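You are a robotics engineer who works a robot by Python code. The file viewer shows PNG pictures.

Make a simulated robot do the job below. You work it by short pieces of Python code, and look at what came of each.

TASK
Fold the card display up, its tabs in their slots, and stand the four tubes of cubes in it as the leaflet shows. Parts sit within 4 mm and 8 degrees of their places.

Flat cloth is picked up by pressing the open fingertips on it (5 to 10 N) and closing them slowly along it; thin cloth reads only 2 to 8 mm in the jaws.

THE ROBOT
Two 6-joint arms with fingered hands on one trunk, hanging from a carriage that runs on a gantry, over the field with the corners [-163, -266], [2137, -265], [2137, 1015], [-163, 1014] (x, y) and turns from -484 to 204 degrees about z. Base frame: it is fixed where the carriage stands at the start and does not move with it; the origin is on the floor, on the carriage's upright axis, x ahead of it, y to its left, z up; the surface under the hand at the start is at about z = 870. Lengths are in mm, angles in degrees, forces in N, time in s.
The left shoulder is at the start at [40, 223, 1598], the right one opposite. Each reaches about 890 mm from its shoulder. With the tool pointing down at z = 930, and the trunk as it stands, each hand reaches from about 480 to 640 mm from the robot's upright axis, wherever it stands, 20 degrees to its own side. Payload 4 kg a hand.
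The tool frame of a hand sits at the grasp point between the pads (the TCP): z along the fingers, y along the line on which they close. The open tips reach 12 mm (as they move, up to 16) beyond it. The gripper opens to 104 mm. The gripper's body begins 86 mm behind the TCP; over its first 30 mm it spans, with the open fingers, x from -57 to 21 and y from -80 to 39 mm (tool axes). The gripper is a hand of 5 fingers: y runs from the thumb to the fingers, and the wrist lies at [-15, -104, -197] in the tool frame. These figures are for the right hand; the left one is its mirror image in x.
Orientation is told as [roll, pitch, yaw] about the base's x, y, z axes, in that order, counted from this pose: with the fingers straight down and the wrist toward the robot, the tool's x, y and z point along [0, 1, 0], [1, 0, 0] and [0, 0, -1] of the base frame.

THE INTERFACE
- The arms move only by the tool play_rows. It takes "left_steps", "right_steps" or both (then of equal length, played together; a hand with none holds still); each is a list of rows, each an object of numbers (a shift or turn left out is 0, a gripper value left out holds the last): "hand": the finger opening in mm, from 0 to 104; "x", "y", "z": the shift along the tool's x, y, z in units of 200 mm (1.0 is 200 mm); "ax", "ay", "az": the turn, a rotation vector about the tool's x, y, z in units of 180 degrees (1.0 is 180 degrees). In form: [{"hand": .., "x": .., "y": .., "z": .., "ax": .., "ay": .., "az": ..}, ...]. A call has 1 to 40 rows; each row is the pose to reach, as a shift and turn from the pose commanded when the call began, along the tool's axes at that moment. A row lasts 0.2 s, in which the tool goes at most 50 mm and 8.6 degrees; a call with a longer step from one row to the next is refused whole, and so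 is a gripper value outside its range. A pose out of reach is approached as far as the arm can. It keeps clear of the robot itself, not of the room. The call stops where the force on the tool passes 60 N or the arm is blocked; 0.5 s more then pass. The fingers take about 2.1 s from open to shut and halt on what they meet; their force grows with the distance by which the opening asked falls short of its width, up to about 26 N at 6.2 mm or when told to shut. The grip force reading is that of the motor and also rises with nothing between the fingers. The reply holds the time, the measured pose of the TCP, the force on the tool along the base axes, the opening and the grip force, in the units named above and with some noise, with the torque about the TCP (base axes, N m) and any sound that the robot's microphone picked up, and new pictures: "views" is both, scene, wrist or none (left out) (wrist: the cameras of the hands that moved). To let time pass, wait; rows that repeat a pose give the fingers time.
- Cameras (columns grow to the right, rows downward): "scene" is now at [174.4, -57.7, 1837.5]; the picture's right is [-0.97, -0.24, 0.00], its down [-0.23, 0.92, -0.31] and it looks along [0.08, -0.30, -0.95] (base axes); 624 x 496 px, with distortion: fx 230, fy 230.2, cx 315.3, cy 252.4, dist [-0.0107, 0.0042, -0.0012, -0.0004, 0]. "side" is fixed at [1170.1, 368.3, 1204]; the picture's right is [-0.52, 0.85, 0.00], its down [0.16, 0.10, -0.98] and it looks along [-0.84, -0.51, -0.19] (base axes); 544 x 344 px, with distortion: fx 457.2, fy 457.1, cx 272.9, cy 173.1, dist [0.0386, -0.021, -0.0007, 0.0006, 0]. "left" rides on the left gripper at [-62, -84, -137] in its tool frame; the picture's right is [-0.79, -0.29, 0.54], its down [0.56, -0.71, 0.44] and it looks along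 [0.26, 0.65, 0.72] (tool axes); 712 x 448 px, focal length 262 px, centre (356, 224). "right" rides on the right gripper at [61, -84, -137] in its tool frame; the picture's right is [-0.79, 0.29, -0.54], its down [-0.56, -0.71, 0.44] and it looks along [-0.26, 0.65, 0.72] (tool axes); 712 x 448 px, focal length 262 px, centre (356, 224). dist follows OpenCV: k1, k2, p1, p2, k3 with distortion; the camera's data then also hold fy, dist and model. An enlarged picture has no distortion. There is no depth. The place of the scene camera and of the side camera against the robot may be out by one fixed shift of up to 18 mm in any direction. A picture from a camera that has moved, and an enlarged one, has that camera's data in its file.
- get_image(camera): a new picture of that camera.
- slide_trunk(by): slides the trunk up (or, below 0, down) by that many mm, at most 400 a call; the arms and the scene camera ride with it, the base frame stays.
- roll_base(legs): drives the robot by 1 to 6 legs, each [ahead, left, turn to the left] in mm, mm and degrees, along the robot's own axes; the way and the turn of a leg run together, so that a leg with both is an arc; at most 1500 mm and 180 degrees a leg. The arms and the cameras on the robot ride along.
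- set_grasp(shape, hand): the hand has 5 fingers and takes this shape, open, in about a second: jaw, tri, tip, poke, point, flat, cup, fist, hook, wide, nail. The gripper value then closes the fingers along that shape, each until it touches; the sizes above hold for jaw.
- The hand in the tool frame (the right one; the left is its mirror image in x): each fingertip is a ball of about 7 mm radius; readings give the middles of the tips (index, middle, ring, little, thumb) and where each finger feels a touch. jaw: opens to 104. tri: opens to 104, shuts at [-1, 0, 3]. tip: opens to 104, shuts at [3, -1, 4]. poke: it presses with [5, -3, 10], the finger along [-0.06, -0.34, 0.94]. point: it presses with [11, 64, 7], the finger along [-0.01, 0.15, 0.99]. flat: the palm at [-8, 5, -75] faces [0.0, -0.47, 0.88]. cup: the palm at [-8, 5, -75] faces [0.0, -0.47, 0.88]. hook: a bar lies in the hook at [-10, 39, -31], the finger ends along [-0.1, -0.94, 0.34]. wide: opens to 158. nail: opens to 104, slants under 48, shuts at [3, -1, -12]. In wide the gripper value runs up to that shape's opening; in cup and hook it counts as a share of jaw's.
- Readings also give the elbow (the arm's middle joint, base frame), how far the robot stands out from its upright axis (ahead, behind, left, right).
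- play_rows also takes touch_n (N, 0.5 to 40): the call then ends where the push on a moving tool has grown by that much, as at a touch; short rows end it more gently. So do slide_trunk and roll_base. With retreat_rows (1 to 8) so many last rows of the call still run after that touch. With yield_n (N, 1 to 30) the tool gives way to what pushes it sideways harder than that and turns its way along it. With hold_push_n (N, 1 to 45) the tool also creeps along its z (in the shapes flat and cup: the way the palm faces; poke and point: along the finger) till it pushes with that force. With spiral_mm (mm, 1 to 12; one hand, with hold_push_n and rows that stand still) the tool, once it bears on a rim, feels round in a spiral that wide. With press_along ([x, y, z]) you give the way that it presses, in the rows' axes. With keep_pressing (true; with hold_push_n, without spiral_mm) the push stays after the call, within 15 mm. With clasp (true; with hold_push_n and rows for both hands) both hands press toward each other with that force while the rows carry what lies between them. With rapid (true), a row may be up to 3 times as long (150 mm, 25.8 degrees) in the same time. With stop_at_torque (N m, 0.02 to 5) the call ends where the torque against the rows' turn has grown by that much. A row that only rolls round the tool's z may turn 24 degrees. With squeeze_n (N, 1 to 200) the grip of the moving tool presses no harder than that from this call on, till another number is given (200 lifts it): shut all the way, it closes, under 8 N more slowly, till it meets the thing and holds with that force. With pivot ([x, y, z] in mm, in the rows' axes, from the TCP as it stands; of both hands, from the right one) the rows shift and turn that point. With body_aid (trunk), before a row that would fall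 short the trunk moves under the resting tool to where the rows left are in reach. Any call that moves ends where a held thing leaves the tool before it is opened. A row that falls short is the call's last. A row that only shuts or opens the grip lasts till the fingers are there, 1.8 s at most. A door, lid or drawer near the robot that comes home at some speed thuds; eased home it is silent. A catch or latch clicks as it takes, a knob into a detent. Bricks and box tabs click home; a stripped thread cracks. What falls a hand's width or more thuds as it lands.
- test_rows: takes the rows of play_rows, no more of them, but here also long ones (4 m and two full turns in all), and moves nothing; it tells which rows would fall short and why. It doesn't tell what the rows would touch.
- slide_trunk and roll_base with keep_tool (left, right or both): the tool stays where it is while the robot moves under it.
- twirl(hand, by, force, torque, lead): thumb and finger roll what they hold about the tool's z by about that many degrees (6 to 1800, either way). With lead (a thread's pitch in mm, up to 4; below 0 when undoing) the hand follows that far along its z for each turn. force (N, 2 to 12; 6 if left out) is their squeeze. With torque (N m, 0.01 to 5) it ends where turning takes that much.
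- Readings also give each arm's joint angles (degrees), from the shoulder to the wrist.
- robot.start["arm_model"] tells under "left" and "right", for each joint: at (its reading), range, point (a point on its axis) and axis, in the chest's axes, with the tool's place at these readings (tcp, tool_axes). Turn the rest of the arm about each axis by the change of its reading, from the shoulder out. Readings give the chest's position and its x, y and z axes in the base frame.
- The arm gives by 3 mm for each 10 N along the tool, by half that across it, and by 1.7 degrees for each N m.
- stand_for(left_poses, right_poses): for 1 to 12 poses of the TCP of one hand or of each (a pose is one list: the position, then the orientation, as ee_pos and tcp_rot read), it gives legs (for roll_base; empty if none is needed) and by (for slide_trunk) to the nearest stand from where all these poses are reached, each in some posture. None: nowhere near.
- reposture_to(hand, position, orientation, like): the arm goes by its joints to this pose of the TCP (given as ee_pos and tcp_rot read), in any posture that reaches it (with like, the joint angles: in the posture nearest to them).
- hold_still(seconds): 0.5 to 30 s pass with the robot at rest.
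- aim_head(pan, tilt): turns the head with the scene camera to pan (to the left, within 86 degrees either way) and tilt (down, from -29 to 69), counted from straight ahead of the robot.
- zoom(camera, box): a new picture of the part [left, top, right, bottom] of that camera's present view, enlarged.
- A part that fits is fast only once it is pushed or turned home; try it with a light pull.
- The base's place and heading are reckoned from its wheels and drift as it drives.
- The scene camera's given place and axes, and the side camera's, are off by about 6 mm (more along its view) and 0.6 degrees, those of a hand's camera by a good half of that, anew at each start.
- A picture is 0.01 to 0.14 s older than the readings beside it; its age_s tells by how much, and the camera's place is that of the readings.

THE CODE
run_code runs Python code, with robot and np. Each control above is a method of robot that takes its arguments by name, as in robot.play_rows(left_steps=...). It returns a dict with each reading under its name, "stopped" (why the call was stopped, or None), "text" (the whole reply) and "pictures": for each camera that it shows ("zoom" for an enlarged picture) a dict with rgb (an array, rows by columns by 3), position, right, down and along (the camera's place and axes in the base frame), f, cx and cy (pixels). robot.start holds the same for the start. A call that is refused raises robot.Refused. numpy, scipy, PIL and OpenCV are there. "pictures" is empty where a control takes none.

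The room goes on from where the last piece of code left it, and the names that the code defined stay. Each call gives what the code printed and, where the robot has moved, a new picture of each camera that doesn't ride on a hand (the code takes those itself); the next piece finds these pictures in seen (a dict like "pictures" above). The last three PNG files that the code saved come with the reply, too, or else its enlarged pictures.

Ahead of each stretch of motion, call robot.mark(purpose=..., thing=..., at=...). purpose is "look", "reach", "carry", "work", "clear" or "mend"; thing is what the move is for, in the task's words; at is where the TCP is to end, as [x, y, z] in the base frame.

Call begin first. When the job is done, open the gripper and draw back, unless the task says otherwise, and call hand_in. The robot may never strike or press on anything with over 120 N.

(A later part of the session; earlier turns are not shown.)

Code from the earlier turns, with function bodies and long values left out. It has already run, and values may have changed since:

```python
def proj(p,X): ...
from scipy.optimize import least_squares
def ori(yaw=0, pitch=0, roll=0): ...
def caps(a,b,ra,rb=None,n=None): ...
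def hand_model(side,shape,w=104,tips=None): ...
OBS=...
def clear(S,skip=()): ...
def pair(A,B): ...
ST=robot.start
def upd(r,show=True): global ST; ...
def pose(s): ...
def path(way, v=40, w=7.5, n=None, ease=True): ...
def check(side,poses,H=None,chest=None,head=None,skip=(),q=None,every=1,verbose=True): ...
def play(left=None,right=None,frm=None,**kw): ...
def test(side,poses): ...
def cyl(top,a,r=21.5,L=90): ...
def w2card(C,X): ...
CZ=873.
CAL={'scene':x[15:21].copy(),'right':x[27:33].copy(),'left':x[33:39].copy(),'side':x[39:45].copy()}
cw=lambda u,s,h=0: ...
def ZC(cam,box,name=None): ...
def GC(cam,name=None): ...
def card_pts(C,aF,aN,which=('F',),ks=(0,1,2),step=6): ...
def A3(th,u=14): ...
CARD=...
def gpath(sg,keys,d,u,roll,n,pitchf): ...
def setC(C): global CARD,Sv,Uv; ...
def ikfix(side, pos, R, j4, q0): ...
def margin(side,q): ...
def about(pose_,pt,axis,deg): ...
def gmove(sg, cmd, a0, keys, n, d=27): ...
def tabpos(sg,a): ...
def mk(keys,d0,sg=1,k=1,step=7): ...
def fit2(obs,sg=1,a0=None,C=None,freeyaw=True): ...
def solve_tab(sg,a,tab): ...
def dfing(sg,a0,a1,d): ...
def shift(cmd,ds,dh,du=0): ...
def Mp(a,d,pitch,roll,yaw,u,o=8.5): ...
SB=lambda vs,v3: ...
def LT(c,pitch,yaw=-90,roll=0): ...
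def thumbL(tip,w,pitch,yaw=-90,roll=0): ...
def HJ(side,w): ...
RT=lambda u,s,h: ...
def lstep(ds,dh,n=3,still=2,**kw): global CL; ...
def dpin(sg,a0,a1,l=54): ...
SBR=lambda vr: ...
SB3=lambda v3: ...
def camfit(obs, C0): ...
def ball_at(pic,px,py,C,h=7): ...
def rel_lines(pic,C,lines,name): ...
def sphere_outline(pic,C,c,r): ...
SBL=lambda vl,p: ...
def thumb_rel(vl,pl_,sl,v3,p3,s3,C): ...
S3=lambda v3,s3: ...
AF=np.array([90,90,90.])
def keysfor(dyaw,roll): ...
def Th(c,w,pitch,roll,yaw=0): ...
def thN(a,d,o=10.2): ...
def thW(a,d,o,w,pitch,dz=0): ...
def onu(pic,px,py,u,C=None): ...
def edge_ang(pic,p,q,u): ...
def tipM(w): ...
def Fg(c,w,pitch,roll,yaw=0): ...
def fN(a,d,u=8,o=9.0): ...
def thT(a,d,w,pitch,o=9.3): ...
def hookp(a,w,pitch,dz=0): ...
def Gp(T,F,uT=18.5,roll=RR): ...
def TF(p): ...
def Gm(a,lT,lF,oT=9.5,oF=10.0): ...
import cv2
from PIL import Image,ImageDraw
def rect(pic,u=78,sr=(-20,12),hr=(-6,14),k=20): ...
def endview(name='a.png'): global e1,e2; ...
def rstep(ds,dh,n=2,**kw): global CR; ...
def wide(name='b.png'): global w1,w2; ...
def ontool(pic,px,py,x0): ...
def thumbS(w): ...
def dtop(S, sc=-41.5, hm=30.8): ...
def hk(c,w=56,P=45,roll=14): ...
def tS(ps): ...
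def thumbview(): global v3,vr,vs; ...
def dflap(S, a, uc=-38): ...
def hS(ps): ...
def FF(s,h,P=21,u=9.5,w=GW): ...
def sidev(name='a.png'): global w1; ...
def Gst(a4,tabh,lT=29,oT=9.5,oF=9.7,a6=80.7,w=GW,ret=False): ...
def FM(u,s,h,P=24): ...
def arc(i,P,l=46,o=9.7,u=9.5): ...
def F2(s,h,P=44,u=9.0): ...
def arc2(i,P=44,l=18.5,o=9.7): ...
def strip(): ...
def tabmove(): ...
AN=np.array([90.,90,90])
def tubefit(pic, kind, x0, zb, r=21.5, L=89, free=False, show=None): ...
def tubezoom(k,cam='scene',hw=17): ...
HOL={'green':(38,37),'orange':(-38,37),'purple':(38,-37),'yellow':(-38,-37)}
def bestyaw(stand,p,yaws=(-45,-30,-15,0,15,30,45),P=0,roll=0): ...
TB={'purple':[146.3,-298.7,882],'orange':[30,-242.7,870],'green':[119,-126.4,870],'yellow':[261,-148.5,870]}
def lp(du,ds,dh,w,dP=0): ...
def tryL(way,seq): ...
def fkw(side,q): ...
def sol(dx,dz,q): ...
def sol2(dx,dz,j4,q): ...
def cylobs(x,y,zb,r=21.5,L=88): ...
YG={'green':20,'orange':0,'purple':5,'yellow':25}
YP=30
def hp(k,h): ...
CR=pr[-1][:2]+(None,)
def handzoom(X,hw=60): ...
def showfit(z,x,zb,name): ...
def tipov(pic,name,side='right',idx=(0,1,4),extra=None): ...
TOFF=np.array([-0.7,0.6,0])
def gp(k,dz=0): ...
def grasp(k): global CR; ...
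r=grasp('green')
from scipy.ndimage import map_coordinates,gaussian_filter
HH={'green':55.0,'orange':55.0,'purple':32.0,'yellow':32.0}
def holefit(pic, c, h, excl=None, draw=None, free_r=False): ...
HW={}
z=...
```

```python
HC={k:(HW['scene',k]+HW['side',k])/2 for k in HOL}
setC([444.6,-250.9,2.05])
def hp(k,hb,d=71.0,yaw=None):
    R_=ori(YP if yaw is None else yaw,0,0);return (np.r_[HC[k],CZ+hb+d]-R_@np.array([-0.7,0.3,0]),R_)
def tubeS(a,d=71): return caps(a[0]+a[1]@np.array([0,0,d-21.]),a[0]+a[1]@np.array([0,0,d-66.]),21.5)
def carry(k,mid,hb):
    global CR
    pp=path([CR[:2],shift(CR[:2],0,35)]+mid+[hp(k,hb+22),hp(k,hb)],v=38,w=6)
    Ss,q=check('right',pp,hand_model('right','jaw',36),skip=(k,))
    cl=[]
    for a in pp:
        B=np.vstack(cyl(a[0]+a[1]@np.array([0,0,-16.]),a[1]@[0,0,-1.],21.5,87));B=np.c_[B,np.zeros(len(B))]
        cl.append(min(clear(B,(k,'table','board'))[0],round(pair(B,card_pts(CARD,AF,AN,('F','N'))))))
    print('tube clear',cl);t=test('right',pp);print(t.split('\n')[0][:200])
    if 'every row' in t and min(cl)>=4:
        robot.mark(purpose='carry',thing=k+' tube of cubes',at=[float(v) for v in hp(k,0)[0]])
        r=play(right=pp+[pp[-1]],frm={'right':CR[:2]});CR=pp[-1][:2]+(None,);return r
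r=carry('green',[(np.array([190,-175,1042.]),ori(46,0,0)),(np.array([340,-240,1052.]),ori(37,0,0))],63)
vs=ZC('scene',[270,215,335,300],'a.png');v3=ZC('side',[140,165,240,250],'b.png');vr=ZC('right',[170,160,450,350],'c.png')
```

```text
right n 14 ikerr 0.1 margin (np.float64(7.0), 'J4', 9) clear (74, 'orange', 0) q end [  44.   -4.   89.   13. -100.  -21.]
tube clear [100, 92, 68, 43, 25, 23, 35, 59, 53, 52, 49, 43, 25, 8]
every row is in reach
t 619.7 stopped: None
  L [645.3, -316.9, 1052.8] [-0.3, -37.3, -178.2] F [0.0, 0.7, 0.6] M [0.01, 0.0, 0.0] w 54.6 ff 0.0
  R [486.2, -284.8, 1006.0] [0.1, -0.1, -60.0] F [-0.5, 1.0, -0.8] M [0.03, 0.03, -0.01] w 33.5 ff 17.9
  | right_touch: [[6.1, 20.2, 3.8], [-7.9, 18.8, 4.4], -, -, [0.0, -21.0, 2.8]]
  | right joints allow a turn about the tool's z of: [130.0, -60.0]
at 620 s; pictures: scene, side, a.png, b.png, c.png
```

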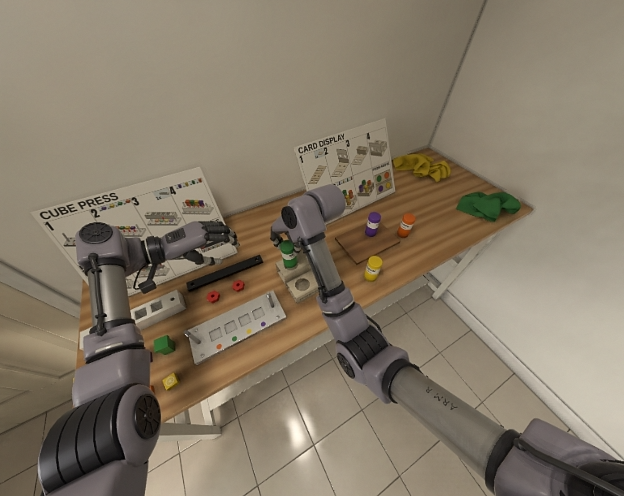

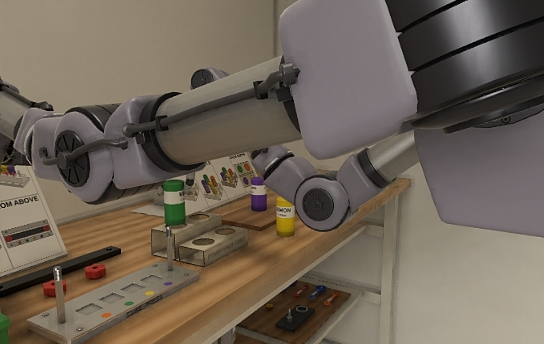

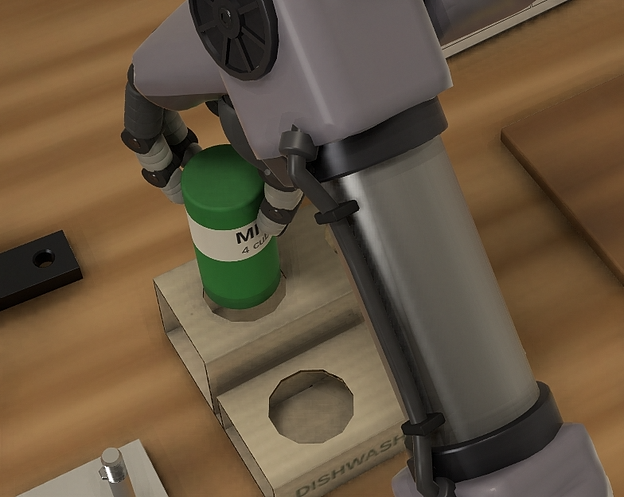

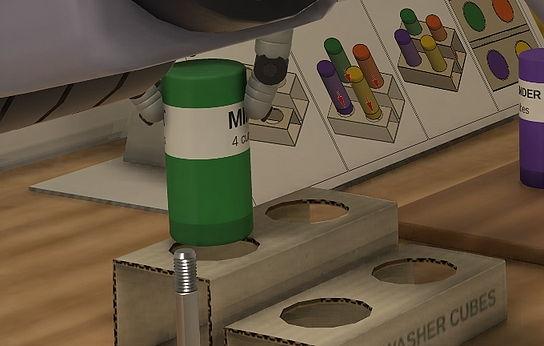

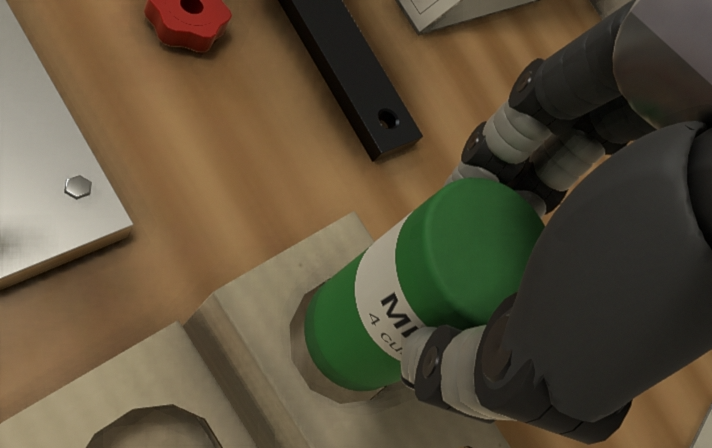

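```python
def tubemodel(B,ax,r=21.3,L=87.5):
    ax=np.array(ax,float)/np.linalg.norm(ax);e=np.cross(ax,[0,1,0]);e/=np.linalg.norm(e);f=np.cross(ax,e);t=np.linspace(0,2*np.pi,49)[:,None];c=np.cos(t)*e+np.sin(t)*f
    return [B+ax*h+c*rr for h,rr in((0,r-2.2),(0.7,r-.7),(2.2,r),(L-2.2,r),(L-.7,r-.7),(L,r-2.2))]
def cmask(rgb,kind):
    hsv=cv2.cvtColor(cv2.GaussianBlur(rgb,(3,3),0),cv2.COLOR_RGB2HSV).astype(int);H,S,V=hsv[...,0],hsv[...,1],hsv[...,2]
    return {'yellow':(H>=20)&(H<=34)&(S>170)&(V>35),'green':(H>38)&(H<85)&(S>95),'purple':(H>118)&(H<160)&(S>90),'orange':(H>=3)&(H<=14)&(S>190)&(V>45)}[kind]
def tube3(k,B0,ref=None,cams=('scene','side'),names=('a.png','b.png'),zfix=None,fit_ax=True):
    D=np.radians(np.arange(0,360,7.5));D=np.c_[np.cos(D),np.sin(D)];data=[]
    for cam in cams:
        c=proj(GC(cam),np.array(B0)+[0,0,38])[0];hw=20 if cam=='scene' else 32
        z=ZC(cam,[int(c[0]-hw),int(c[1]-hw),int(c[0]+hw),int(c[1]+hw)])
        off=np.r_[HW[cam,ref]-HC[ref],0] if ref else np.zeros(3)
        m=cv2.morphologyEx(cmask(z['rgb'],k).astype(np.uint8),cv2.MORPH_OPEN,np.ones((3,3),np.uint8))
        g=np.zeros_like(m);cv2.fillConvexPoly(g,cv2.convexHull(proj(z,np.vstack(cyl(np.array(B0)+[0,0,94],[0,0,1],28,101))).astype(np.int32)),1);m&=g
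        ys,xs=np.nonzero(m);h=cv2.convexHull(np.c_[xs,ys].astype(np.float32))[:,0]
        data.append((z,off,(h@D.T).max(0)+.5,np.linalg.norm(np.array(B0)-z['position'])/z['f']))
    def f(x):
        r=[]
        for z,off,sup,kk in data: r.append(((proj(z,np.vstack(tubemodel(x[:3]+off,[x[3]/87,x[4]/87,1],x[5],x[6])))@D.T).max(0)-sup)*kk)
        return np.r_[np.concatenate(r),(x[5]-21.3)*2,(x[6]-87.5)*.3,(x[2]-B0[2])*(.1 if zfix is None else zfix),x[3:5]*(0.02 if fit_ax else 10)]
    s=least_squares(f,np.r_[B0,0,0,21.3,87.5],loss='cauchy',f_scale=.4);x=s.x
    for (z,off,sup,kk),nm in zip(data,names):
        I=Image.fromarray(z['rgb']);d=ImageDraw.Draw(I);M=tubemodel(x[:3]+off,[x[3]/87,x[4]/87,1],x[5],x[6])
        hh=cv2.convexHull(proj(z,np.vstack(M)).astype(np.float32))[:,0];d.line([tuple(a) for a in np.r_[hh,hh[:1]]],fill=(0,255,255));I.save(nm)
    print(k,'bottom',x[:3].round(1),'h %.1f'%(x[2]-CZ),'top-bottom',x[3:5].round(1),'r,L',x[5:].round(1),'res %.2f'%np.median(abs(s.fun[:-5])),('off hole',(x[:2]-HC[ref]).round(1)) if ref else '');return x
p,R=pose('right');x=tube3('green',p+R@np.array([-.7,.3,70.6]),'green')
print(p+R@np.array([-.7,.3,70.6]),HC['green'])
```

```text
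green bottom [ 484.4 -286.2  934.8] h 61.8 top-bottom [1.7 0.8] r,L [21.1 88.4] res 0.18 ('off hole', array([ 0.5, -1. ]))
[ 485.9 -285.5  935.4] [ 483.9 -285.1]
at 620 s; pictures: a.png, b.png
```

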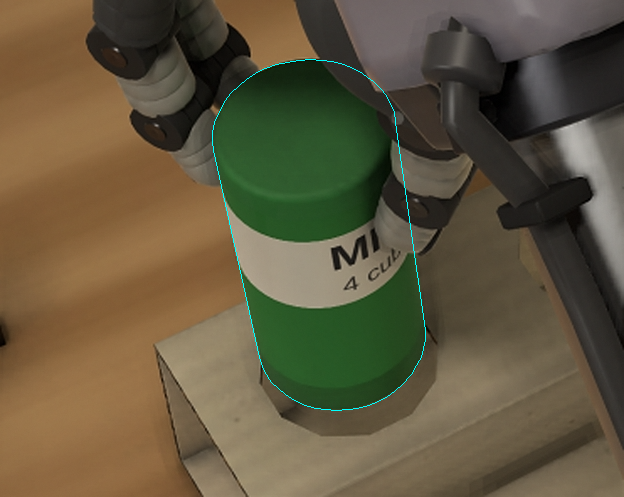

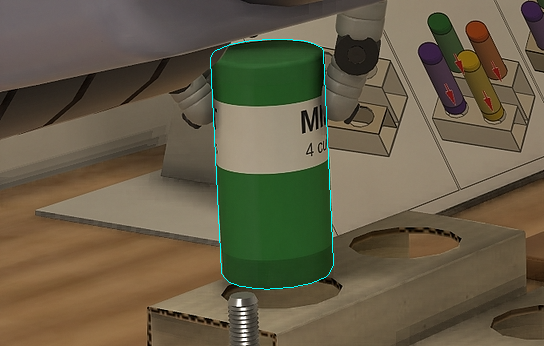

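```python
def insert(k,x):
    global CR
    d0=HC[k]-x[:2];hb=x[2]-CZ;tl=x[3:5]/87;H=HH[k];pp=[]
    for h in np.r_[hb-2,np.arange(H+1,0,-7.0),0.5,-3]:
        d=d0-tl*max(H-h,0);pp.append((CR[0]+np.r_[d,h-hb],CR[1],None))
    r=play(right=pp,frm={'right':CR[:2]},touch_n=5)
    p,R=pose('right');CR=(p,R,None) if r['stopped'] else pp[-1]
    print('TCP h',round(p[2]-CZ,1));return r
r=insert('green',x)
p,R=pose('right');x=tube3('green',p+R@np.array([-.7,.3,70.6]),'green') if False else None
vs=ZC('scene',[270,225,335,300],'a.png');v3=ZC('side',[140,185,240,265],'b.png')
```

```text
t 623.4 stopped: stopped in row 11 (right hand): the force on the tool changed by as much as was asked; the commanded pose now lies on the row's line, as far along as the tool got
  L [645.1, -317.1, 1052.9] [-0.3, -37.3, -178.2] F [0.5, -0.3, 0.4] M [0.02, 0.01, 0.01] w 54.6 ff 0.0
  R [485.0, -283.6, 943.7] [0.1, -0.1, -60.0] F [-0.1, -0.9, 1.0] M [0.02, 0.0, 0.0] w 33.5 ff 18.0
  | right_touch: [[5.3, 20.1, 3.3], [-7.5, 19.6, 4.0], -, -, [0.4, -20.4, 2.2]]
  | right joints allow a turn about the tool's z of: [60.0, -80.0]
  | stopped in row 11 (right hand): the force on the tool changed by as much as was asked; the commanded pose now lies on the row's line, as far along as the tool got
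TCP h 70.7
at 623 s; pictures: scene, side, a.png, b.png
```

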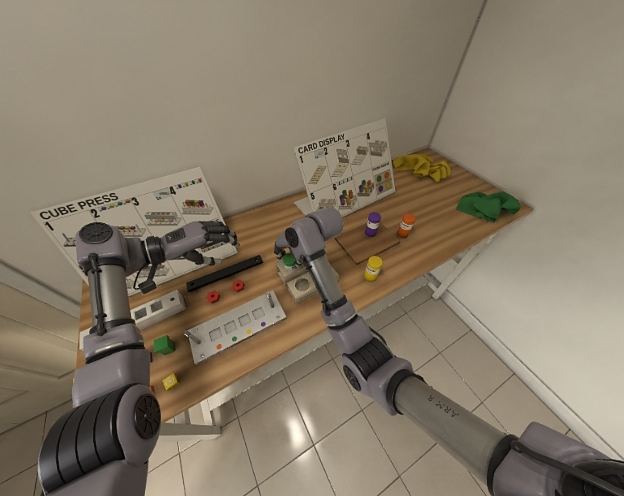

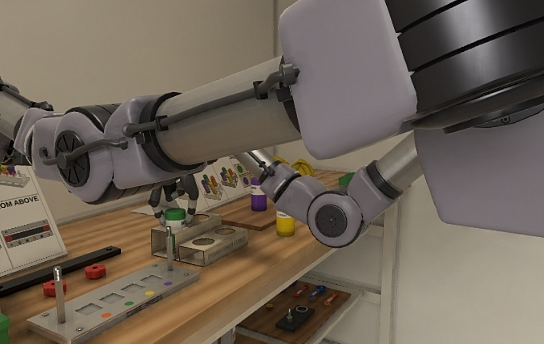

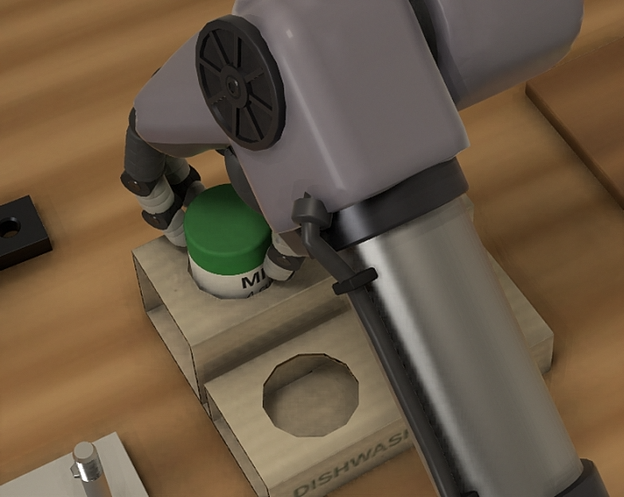

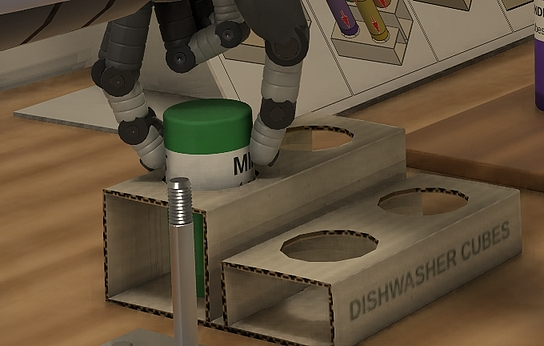

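```python
for k in ('orange','purple','yellow'):
    try: xx=tube3(k,np.array(TB[k],float),None,zfix=(10 if k!='purple' else .05),fit_ax=False,names=('a.png','b.png') if k=='orange' else ('/tmp/t1.png','/tmp/t2.png'));print(TB[k])
    except Exception as e: print(k,e)
    if k=='orange': xo=xx
TB['orange'][:2]=xo[:2]+np.array([0.6,0])
def leave_to(kprev,k,mid,dz=40):
    global CR
    OBS[kprev]=cylobs(*HC[kprev],CZ)
    o=[CR[:2]+(62,)]*2
    pp=o+[a[:2]+(62,) for a in path([CR[:2],shift(CR[:2],0,38)]+mid+[gp(k,dz+18),gp(k,dz)],v=38,w=6)]
    H=hand_model('right','jaw',tips=[[9,38,3.5],[-10,38,3.5],[-26,-7,-58],[-42,-10,-63],[0,-39,2.5]])
    Ss,q=check('right',pp[1:],H);print([clear(S) for S in Ss]);t=test('right',pp);print(t.split('\n')[0][:200])
    if 'every row' in t and min(clear(S)[0] for S in Ss)>=3:
        robot.mark(purpose='clear',thing=kprev+' tube of cubes',at=[float(v) for v in shift(CR,0,38)[0]])
        r=play(right=pp[:4],frm={'right':CR[:2]});C1=pp[3]
        if r['stopped']: return r
        robot.mark(purpose='reach',thing=k+' tube of cubes',at=[float(v) for v in gp(k)[0]])
        r=play(right=pp[4:],frm={'right':C1[:2]});CR=pp[-1][:2]+(None,);return r
print(TB['orange'])
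```

```text
orange 'NoneType' object is not subscriptable
Traceback (most recent call last):
  File "code290", line 5, in <module>
    if k=='orange': xo=xx
                       ^^
NameError: name 'xx' is not defined
at 623 s; pictures: 955_zoom.png, 957_zoom.png
```

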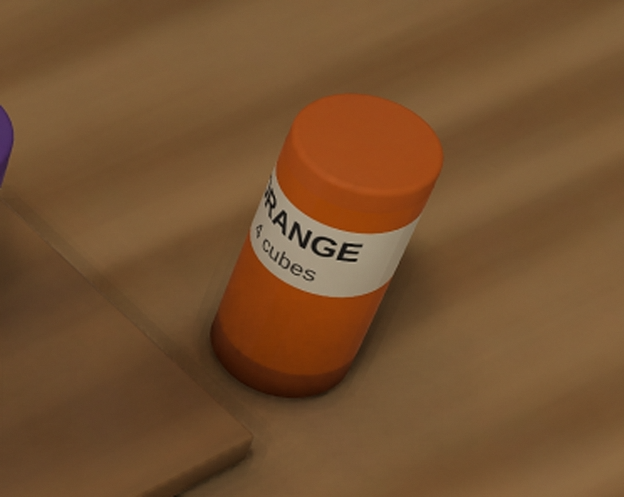

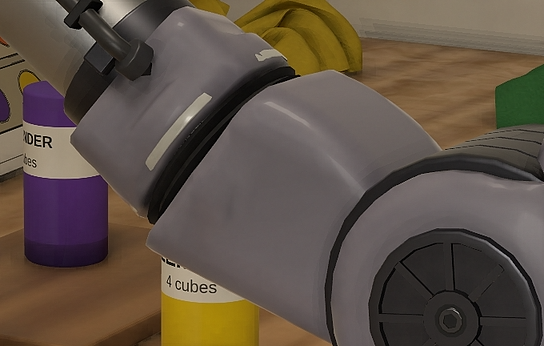

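```python
xo=tube3('orange',np.array(TB['orange'],float),None,cams=('scene',),zfix=10,fit_ax=False)
TB['orange'][:2]=list(xo[:2]+np.array([0.6,-0.3]));print(TB['orange'])
def leave_to(kprev,k,mid,dz=36):
    global CR
    OBS[kprev]=cylobs(*HC[kprev],CZ)
    o=[CR[:2]+(62,)]*2
    pp=o+[a[:2]+(62,) for a in path([CR[:2],shift(CR[:2],0,38)]+mid+[gp(k,dz+18),gp(k,dz)],v=38,w=6)]
    H=hand_model('right','jaw',tips=[[9,38,3.5],[-10,38,3.5],[-26,-7,-58],[-42,-10,-63],[0,-39,2.5]])
    Ss,q=check('right',pp[1:],H);print([clear(S) for S in Ss]);t=test('right',pp);print(t.split('\n')[0][:200])
    if 'every row' in t and min(clear(S)[0] for S in Ss)>=3:
        robot.mark(purpose='clear',thing=kprev+' tube of cubes',at=[float(v) for v in shift(CR,0,38)[0]])
        r=play(right=pp[:4],frm={'right':CR[:2]});C1=pp[3];CR=C1[:2]+(None,)
        if r['stopped']: return r
        robot.mark(purpose='reach',thing=k+' tube of cubes',at=[float(v) for v in gp(k)[0]])
        r=play(right=pp[4:],frm={'right':C1[:2]});CR=pp[-1][:2]+(None,);return r
YG['orange']=-5
r=leave_to('green','orange',[(np.array([380,-272,1012.]),ori(24,0,0)),(np.array([150,-245,1018.]),ori(4,0,0))])
v3=ZC('side',[140,185,240,265],'c.png')
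try: xo=tube3('orange',np.array(TB['orange'],float),None,zfix=10,fit_ax=False)
except Exception as e: print(e)
```

```text
orange bottom [  34.2 -240.3  870. ] h -3.0 top-bottom [-0.  0.] r,L [21.3 88.3] res 0.09 
[np.float64(34.796280855620424), np.float64(-240.57793771896428), 870]
right n 16 ikerr 0.1 margin (np.float64(13.9), 'J1', 0) clear (9, 'green', 0) q end [ 44.  44.  62.  42. -76. -14.]
[(9, 'green'), (10, 'green'), (24, 'green'), (35, 'green'), (55, 'green'), (85, 'green'), (84, 'yellow'), (71, 'yellow'), (68, 'yellow'), (56, 'purple'), (38, 'purple'), (37, 'purple'), (38, 'purple'), (47, 'orange'), (30, 'orange'), (15, 'orange')]
every row is in reach
t 625.9 stopped: None
  L [645.1, -316.9, 1052.7] [-0.3, -37.3, -178.2] F [0.1, 0.2, -0.2] M [0.01, -0.02, -0.02] w 54.6 ff 0.1
  R [471.9, -282.6, 992.5] [-0.2, -0.2, -60.8] F [-0.8, -0.2, -0.1] M [-0.01, 0.06, 0.01] w 61.6 ff 0.0
  | right joints allow a turn about the tool's z of: [130.0, -60.0]
t 629.2 stopped: None
  L [645.1, -317.0, 1052.9] [-0.2, -37.3, -178.2] F [-0.9, -0.5, 0.6] M [-0.02, -0.02, 0.07] w 54.6 ff 0.1
  R [35.2, -236.7, 980.6] [-0.2, 0.2, -94.9] F [0.0, 0.2, -0.7] M [0.0, 0.0, 0.01] w 62.0 ff 0.0
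  | right joints allow a turn about the tool's z of: [100.0, -30.0]
orange bottom [  34.6 -240.   870. ] h -3.0 top-bottom [-0. -0.] r,L [21.3 88.6] res 0.28
at 629 s; pictures: scene, side, c.png, a.png, b.png
```

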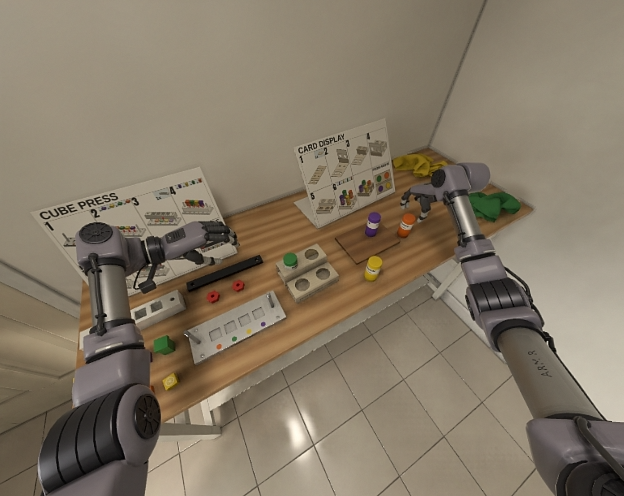

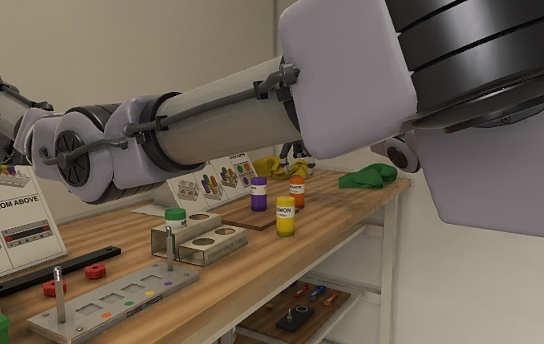

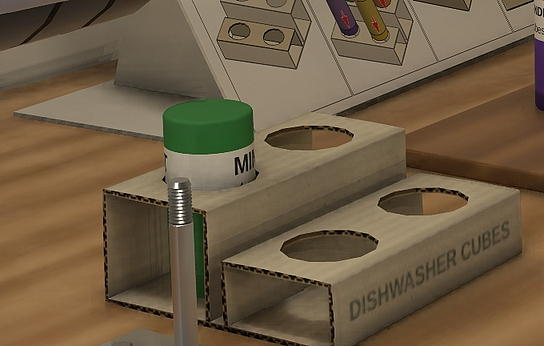

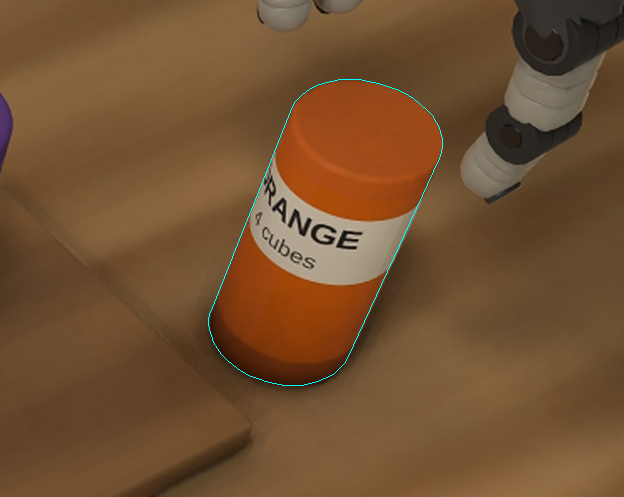

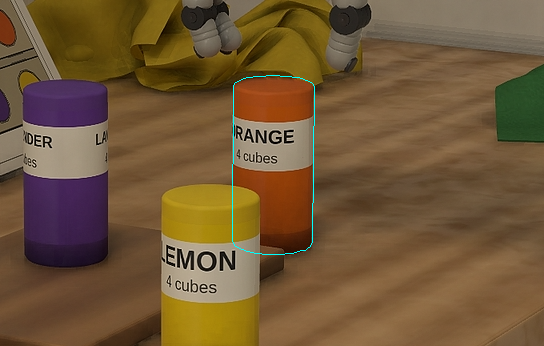

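```python
tmp=('/tmp/t1.png','/tmp/t2.png')
xp=tube3('purple',np.array(TB['purple'],float),None,zfix=.02,fit_ax=False,names=tmp)
xy=tube3('yellow',np.array(TB['yellow'],float),None,zfix=10,fit_ax=False,names=tmp)
def holes(ks):
    for cam,box in (('scene',[275,240,345,305]),('side',[150,208,250,262])):
        z=ZC(cam,box)
        for k in ks:
            c,r0,n,e=holefit(z,HC[k],HH[k],free_r=True);print(cam,k,(c-HW[cam,k]).round(1),round(r0,2),n,round(e,2))
            if n>=24 and e<.3: HW[cam,k]=c
    for k in ks: HC[k]=(HW['scene',k]+HW['side',k])/2
holes(('orange','purple','yellow'))
TB['orange'][:2]=list(xo[:2]+np.array([0.6,0]))
CR=pose('right')+(None,)
r=grasp('orange')
z=ZC('scene',[385,195,440,245]);tipov(z,'a.png')
z=ZC('side',[270,160,330,215]);tipov(z,'b.png')
```

```text
purple bottom [ 146.7 -298.4  881.6] h 8.6 top-bottom [-0. -0.] r,L [21.2 88.2] res 0.15 
yellow bottom [ 261.8 -148.3  870. ] h -3.0 top-bottom [-0. -0.] r,L [21.5 88.3] res 0.21 
scene orange [0.1 0.2] 22.24 36 0.09
scene purple [0.1 0.1] 22.24 36 0.07
scene yellow [0.1 0. ] 22.22 36 0.1
side orange [ 0.1 -0. ] 21.96 32 0.31
side purple [ 0.  -0.2] 21.72 35 0.28
side yellow [ 0. -0.] 21.75 36 0.2
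t 632.4 stopped: None
  L [645.2, -316.9, 1052.9] [-0.3, -37.3, -178.2] F [0.5, 0.1, -0.8] M [0.02, -0.03, -0.02] w 54.6 ff 0.1
  R [36.2, -239.8, 941.2] [0.0, -0.3, -95.2] F [-0.1, -0.7, 0.0] M [0.01, 0.01, 0.02] w 33.0 ff 17.8
  | left_mean force: [0.3, -0.05, -0.25]
  | right_mean force: [0.09, -0.04, 0.13]
  | right_touch: [[6.8, 18.8, 3.6], [-8.4, 18.6, 2.7], -, -, [-1.3, -21.7, 3.5]]
  | right joints allow a turn about the tool's z of: [100.0, -20.0]
[[8.3, 23.5, 4.2], [-10.1, 22.7, 3.0], [-26.1, -6.9, -61.7], [-41.6, -9.1, -67.7], [-1.1, -26.7, 3.4]]
at 632 s; pictures: scene, side, t2.png, a.png, b.png
```

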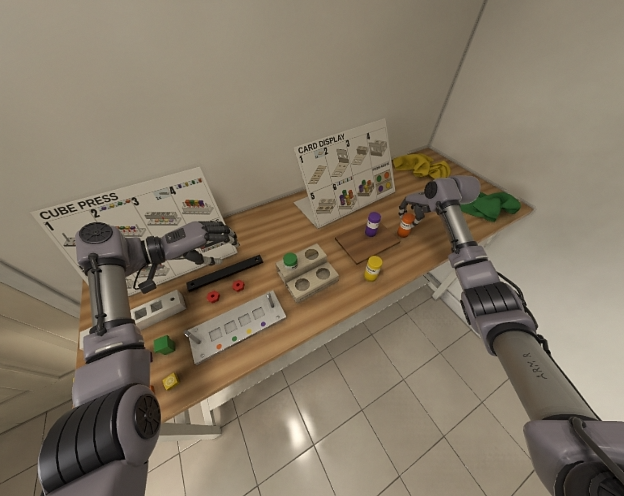

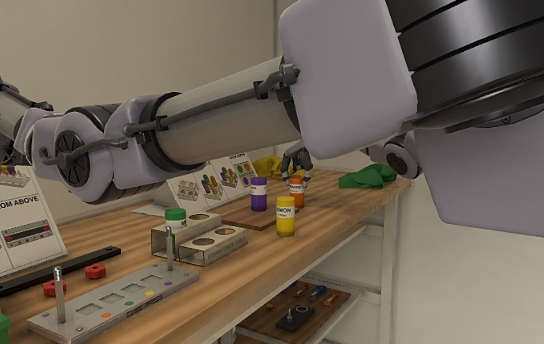

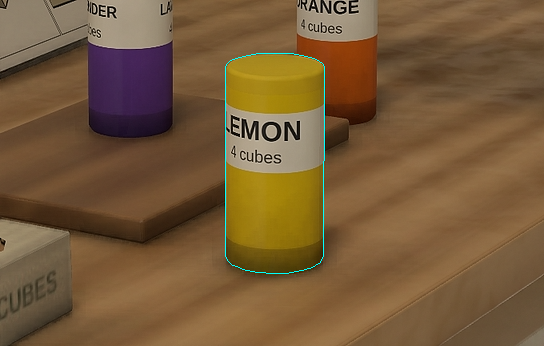

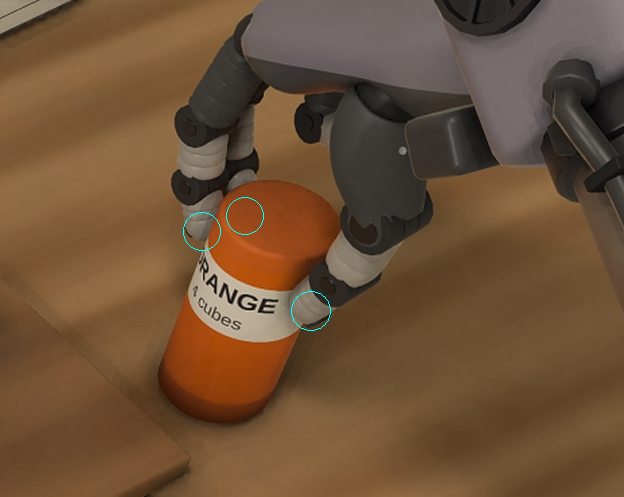

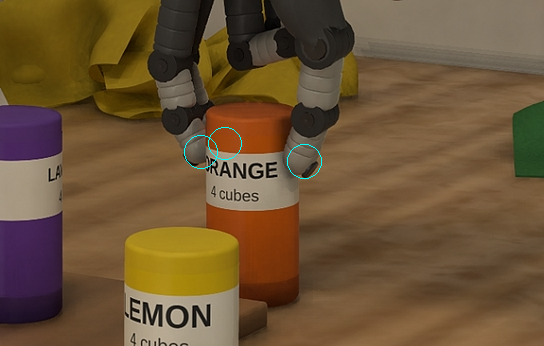

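```python
TB['purple']=[147.2,-298.4,881.6];TB['yellow']=[262.3,-148.3,870]
for k in ('purple','yellow'): OBS[k]=cylobs(*TB[k])
r=carry('orange',[(np.array([110,-226,1010.]),ori(3,0,0)),(np.array([270,-250,1028.]),ori(18,0,0))],63)
p,R=pose('right');x=tube3('orange',p+R@np.array([-.7,.3,71.2]),'orange')
print(p+R@np.array([-.7,.3,71.2]),HC['orange'])
vr=ZC('right',[170,160,450,350],'c.png')
```

```text
right n 13 ikerr 0.0 margin (np.float64(13.0), 'J4', 10) clear (42, 'purple', 3) q end [  45.    7.   88.   24. -100.  -21.]
tube clear [83, 72, 50, 33, 27, 37, 56, 59, 49, 30, 30, 25, 8]
every row is in reach
t 635.6 stopped: None
  L [645.3, -317.1, 1053.0] [-0.2, -37.3, -178.2] F [0.2, -0.2, -0.3] M [0.01, 0.03, 0.0] w 54.6 ff 0.0
  R [407.8, -288.7, 1007.1] [-0.1, -0.2, -60.1] F [-0.5, -0.2, -0.8] M [-0.04, 0.0, -0.01] w 31.8 ff 18.2
  | right_touch: [[6.3, 19.0, 4.2], [-8.3, 17.5, 3.8], -, -, [-0.7, -21.7, 3.3]]
  | right joints allow a turn about the tool's z of: [150.0, -70.0]
orange bottom [ 406.5 -290.1  934.1] h 61.1 top-bottom [-0.7 -1.9] r,L [20.7 88.5] res 0.11 ('off hole', array([-1.5, -2.4]))
[ 407.4 -289.6  935.9] [ 408.  -287.7]
at 636 s; pictures: scene, side, a.png, b.png, c.png
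```

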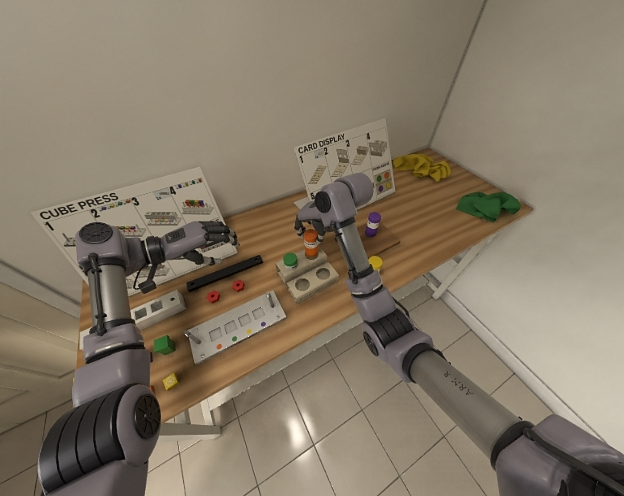

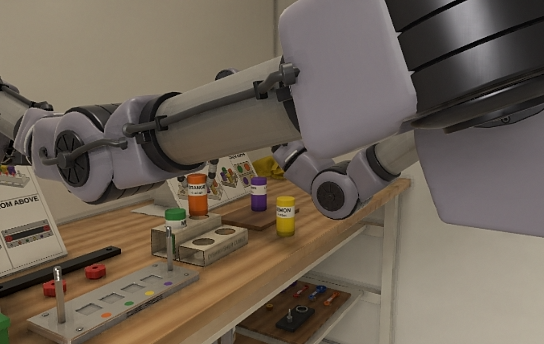

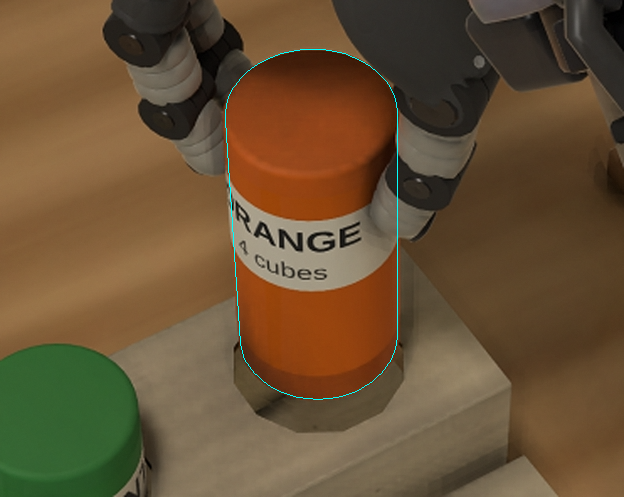

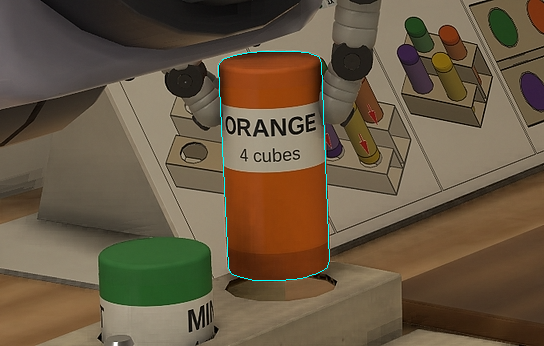

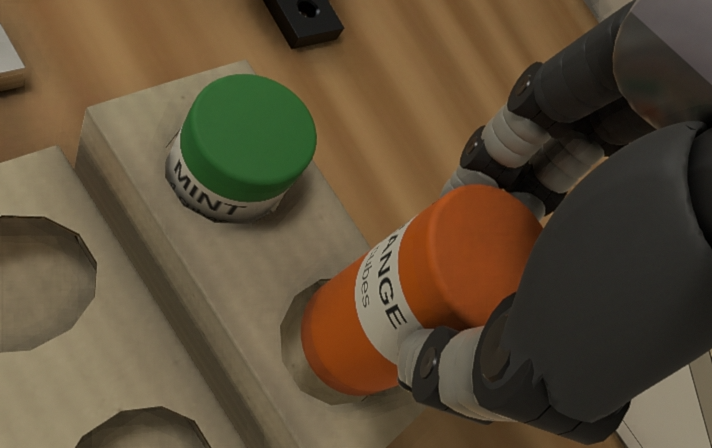

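```python
x[:3]=[HC['orange'][0]-1.2,HC['orange'][1]-2.0,CZ+62.0]
r=insert('orange',x)
vs=ZC('scene',[275,225,345,300],'a.png');v3=ZC('side',[140,185,240,265],'b.png')
```

```text
t 639.1 stopped: stopped in row 11 (right hand): the force on the tool changed by as much as was asked; the commanded pose now lies on the row's line, as far along as the tool got
  L [645.1, -316.9, 1052.7] [-0.3, -37.3, -178.2] F [0.7, -0.6, 0.4] M [-0.02, 0.03, 0.0] w 54.6 ff 0.0
  R [409.4, -288.3, 945.7] [-0.1, -0.2, -60.1] F [-0.9, -0.1, -0.3] M [-0.01, -0.04, 0.0] w 31.2 ff 18.5
  | right_touch: [[6.8, 19.0, 4.0], [-8.6, 17.9, 3.9], -, -, [0.0, -21.7, 2.9]]
  | right joints allow a turn about the tool's z of: [150.0, -70.0]
  | stopped in row 11 (right hand): the force on the tool changed by as much as was asked; the commanded pose now lies on the row's line, as far along as the tool got
TCP h 72.7
at 639 s; pictures: scene, side, a.png, b.png
```

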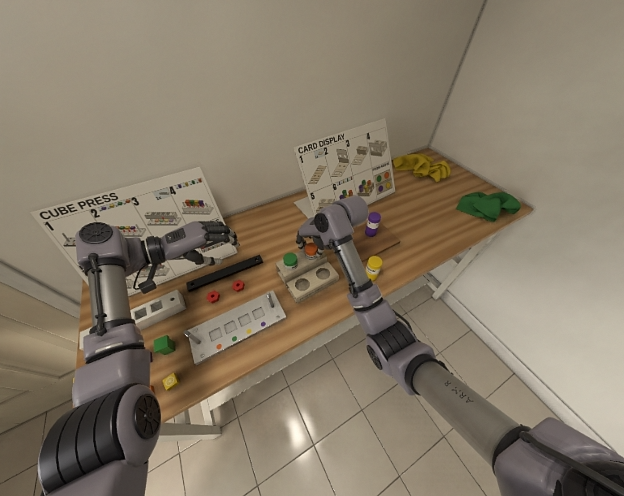

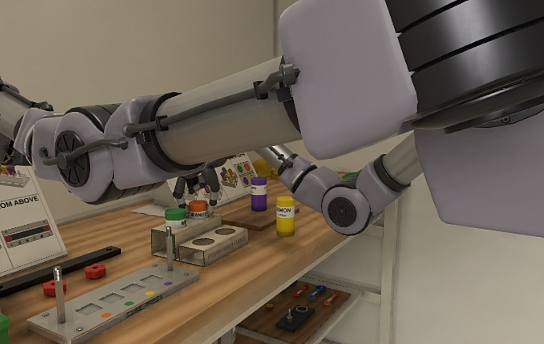

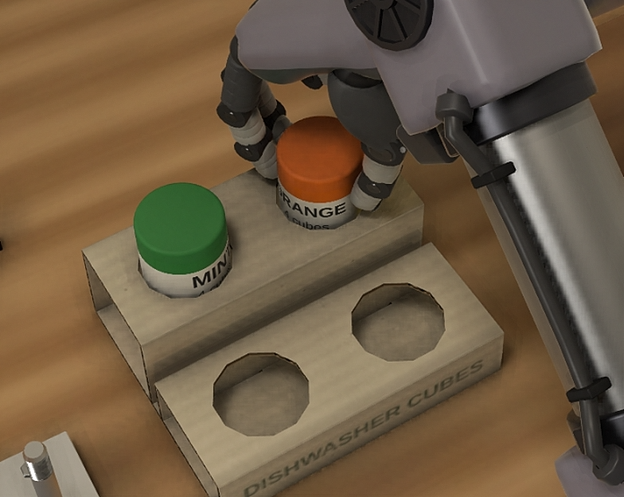

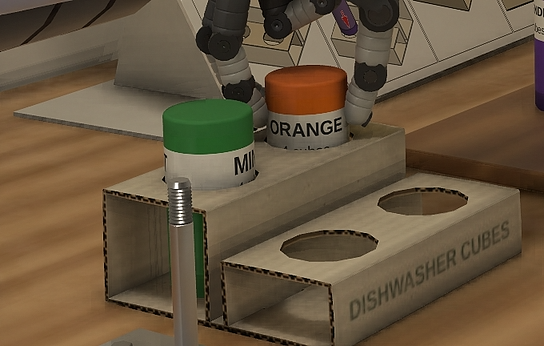

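```python
YG['purple']=10
r=leave_to('orange','purple',[(np.array([300,-290,1012.]),ori(22,0,0))])
xp=tube3('purple',np.array(TB['purple'],float),None,zfix=10,fit_ax=False)
holes(('purple','yellow'))
print(pose('right')[0],CR[0])
v3=ZC('side',[140,185,240,265],'c.png')
```

```text
right n 11 ikerr 0.0 margin (np.float64(17.5), 'J4', 2) clear (7, 'orange', 0) q end [ 51.  32.  62.  37. -82. -23.]
[(7, 'orange'), (9, 'orange'), (26, 'orange'), (37, 'orange'), (58, 'orange'), (86, 'orange'), (85, 'purple'), (58, 'purple'), (40, 'purple'), (31, 'purple'), (17, 'purple')]
every row is in reach
t 641.6 stopped: None
  L [645.2, -317.0, 1052.7] [-0.3, -37.3, -178.2] F [0.1, 0.7, -0.2] M [-0.04, -0.01, 0.01] w 54.6 ff 0.0
  R [398.4, -287.6, 996.3] [-0.1, -0.2, -61.1] F [-0.2, 0.3, -0.1] M [-0.01, 0.04, 0.02] w 62.4 ff 0.0
  | right joints allow a turn about the tool's z of: [150.0, -70.0]
t 643.8 stopped: None
  L [644.8, -317.0, 1052.9] [-0.2, -37.3, -178.2] F [-0.9, 0.2, 0.3] M [0.02, -0.01, 0.03] w 54.6 ff 0.1
  R [148.1, -296.3, 992.0] [0.0, -0.1, -80.4] F [-0.3, 0.7, 0.3] M [0.02, 0.04, 0.0] w 62.4 ff 0.0
  | right joints allow a turn about the tool's z of: [110.0, -30.0]
purple bottom [ 146.6 -298.6  881.6] h 8.6 top-bottom [-0. -0.] r,L [21.2 88.1] res 0.17 
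scene purple [-0.1 -0.3] 22.26 36 0.07
scene yellow [-0.1 -0.4] 22.24 36 0.09
side purple [-0.6 -0.2] 21.87 36 0.26
side yellow [-0.1 -0.2] 21.81 33 0.23
[ 148.1 -296.3  992. ] [ 147.8 -297.7  990.6]
at 644 s; pictures: scene, side, a.png, b.png, c.png
```

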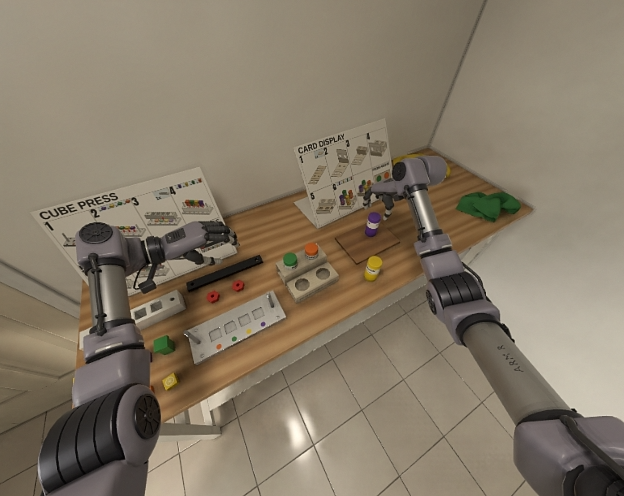

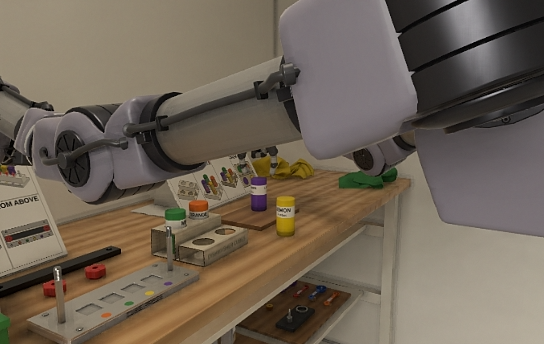

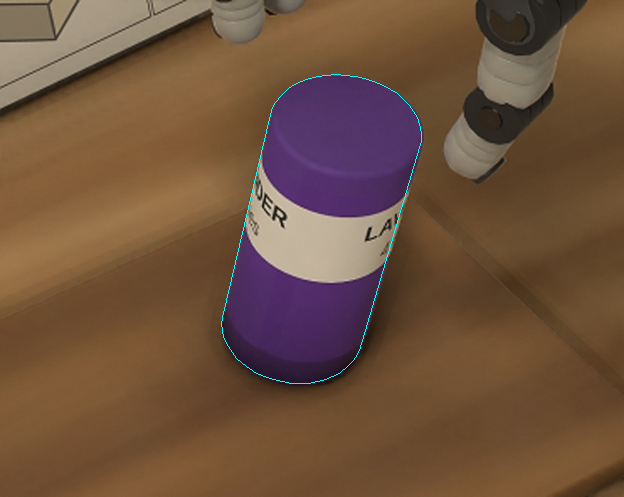

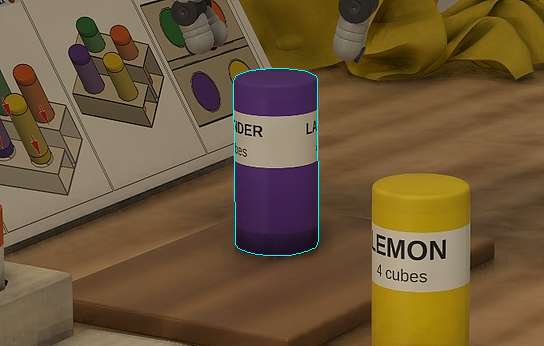

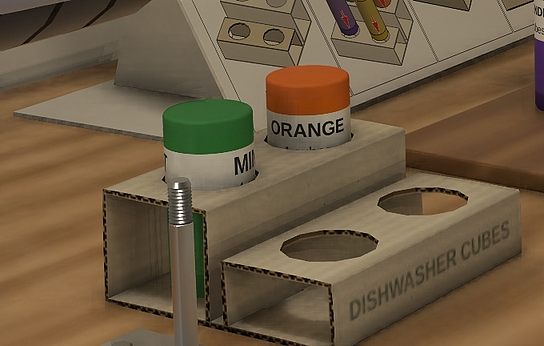

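```python
CR=pose('right')+(None,)
r=grasp('purple')
dP=pose('right')[0][2]-TB['purple'][2];print('d',dP)
tch=r['right_touch']
if tch[0] is not None and tch[1] is not None and tch[4] is not None and 29<r['right_gripper_width']<39:
    YP=45
    r=carry('purple',[(np.array([262,-245,1008.]),ori(24,0,0)),(np.array([395,-208,1012.]),ori(40,0,0))],40)
    if r is not None:
        p,R=pose('right');x=tube3('purple',p+R@np.array([-.7,.3,dP]),'purple')
        print(p+R@np.array([-.7,.3,dP]),HC['purple'])
        vr=ZC('right',[170,160,450,350],'c.png')
```

```text
t 646.9 stopped: None
  L [645.1, -316.9, 1052.8] [-0.3, -37.3, -178.2] F [-1.2, -0.1, 0.7] M [-0.02, 0.01, 0.01] w 54.6 ff 0.1
  R [146.8, -297.7, 954.0] [0.1, -0.1, -79.8] F [0.4, 0.2, -0.4] M [0.03, 0.0, 0.03] w 33.0 ff 13.2
  | left_mean force: [-0.1, -0.27, -0.06]
  | right_mean force: [-0.03, -0.25, 0.59]
  | right_touch: [[6.7, 17.9, 4.0], [-7.9, 14.9, 4.2], -, -, [-0.6, -24.0, 2.4]]
  | right joints allow a turn about the tool's z of: [110.0, -20.0]
[[7.1, 22.0, 4.2], [-10.4, 20.3, 3.6], [-26.1, -6.6, -58.9], [-42.5, -10.5, -65.5], [-1.3, -29.8, 2.7]]
d 72.39999999999998
right n 12 ikerr 0.0 margin (np.float64(3.6), 'J4', 9) clear (19, 'green', 11) q end [  35.   -1.  104.   26. -109.  -29.]
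tube clear [120, 127, 96, 69, 52, 48, 31, 30, 30, 26, 19, 8]
every row is in reach
t 649.9 stopped: None
  L [645.4, -317.1, 1052.9] [-0.2, -37.3, -178.2] F [-0.3, -1.0, 0.2] M [-0.02, 0.02, -0.02] w 54.6 ff 0.0
  R [480.6, -211.7, 982.8] [0.1, -0.1, -44.7] F [-0.5, 0.1, -0.3] M [0.04, 0.01, 0.01] w 31.4 ff 17.7
  | right_touch: [[6.7, 17.2, 4.2], [-8.0, 14.6, 2.3], -, -, [-0.5, -24.0, 2.9]]
  | right joints allow a turn about the tool's z of: [40.0, -20.0]
purple bottom [ 476.9 -212.3  911.6] h 38.6 top-bottom [1.4 1.9] r,L [20.5 89.3] res 0.13 ('off hole', array([-4.4,  1.9]))
[ 480.5 -212.4  910.4] [ 481.2 -214.2]
at 650 s; pictures: scene, side, a.png, b.png, c.png
```

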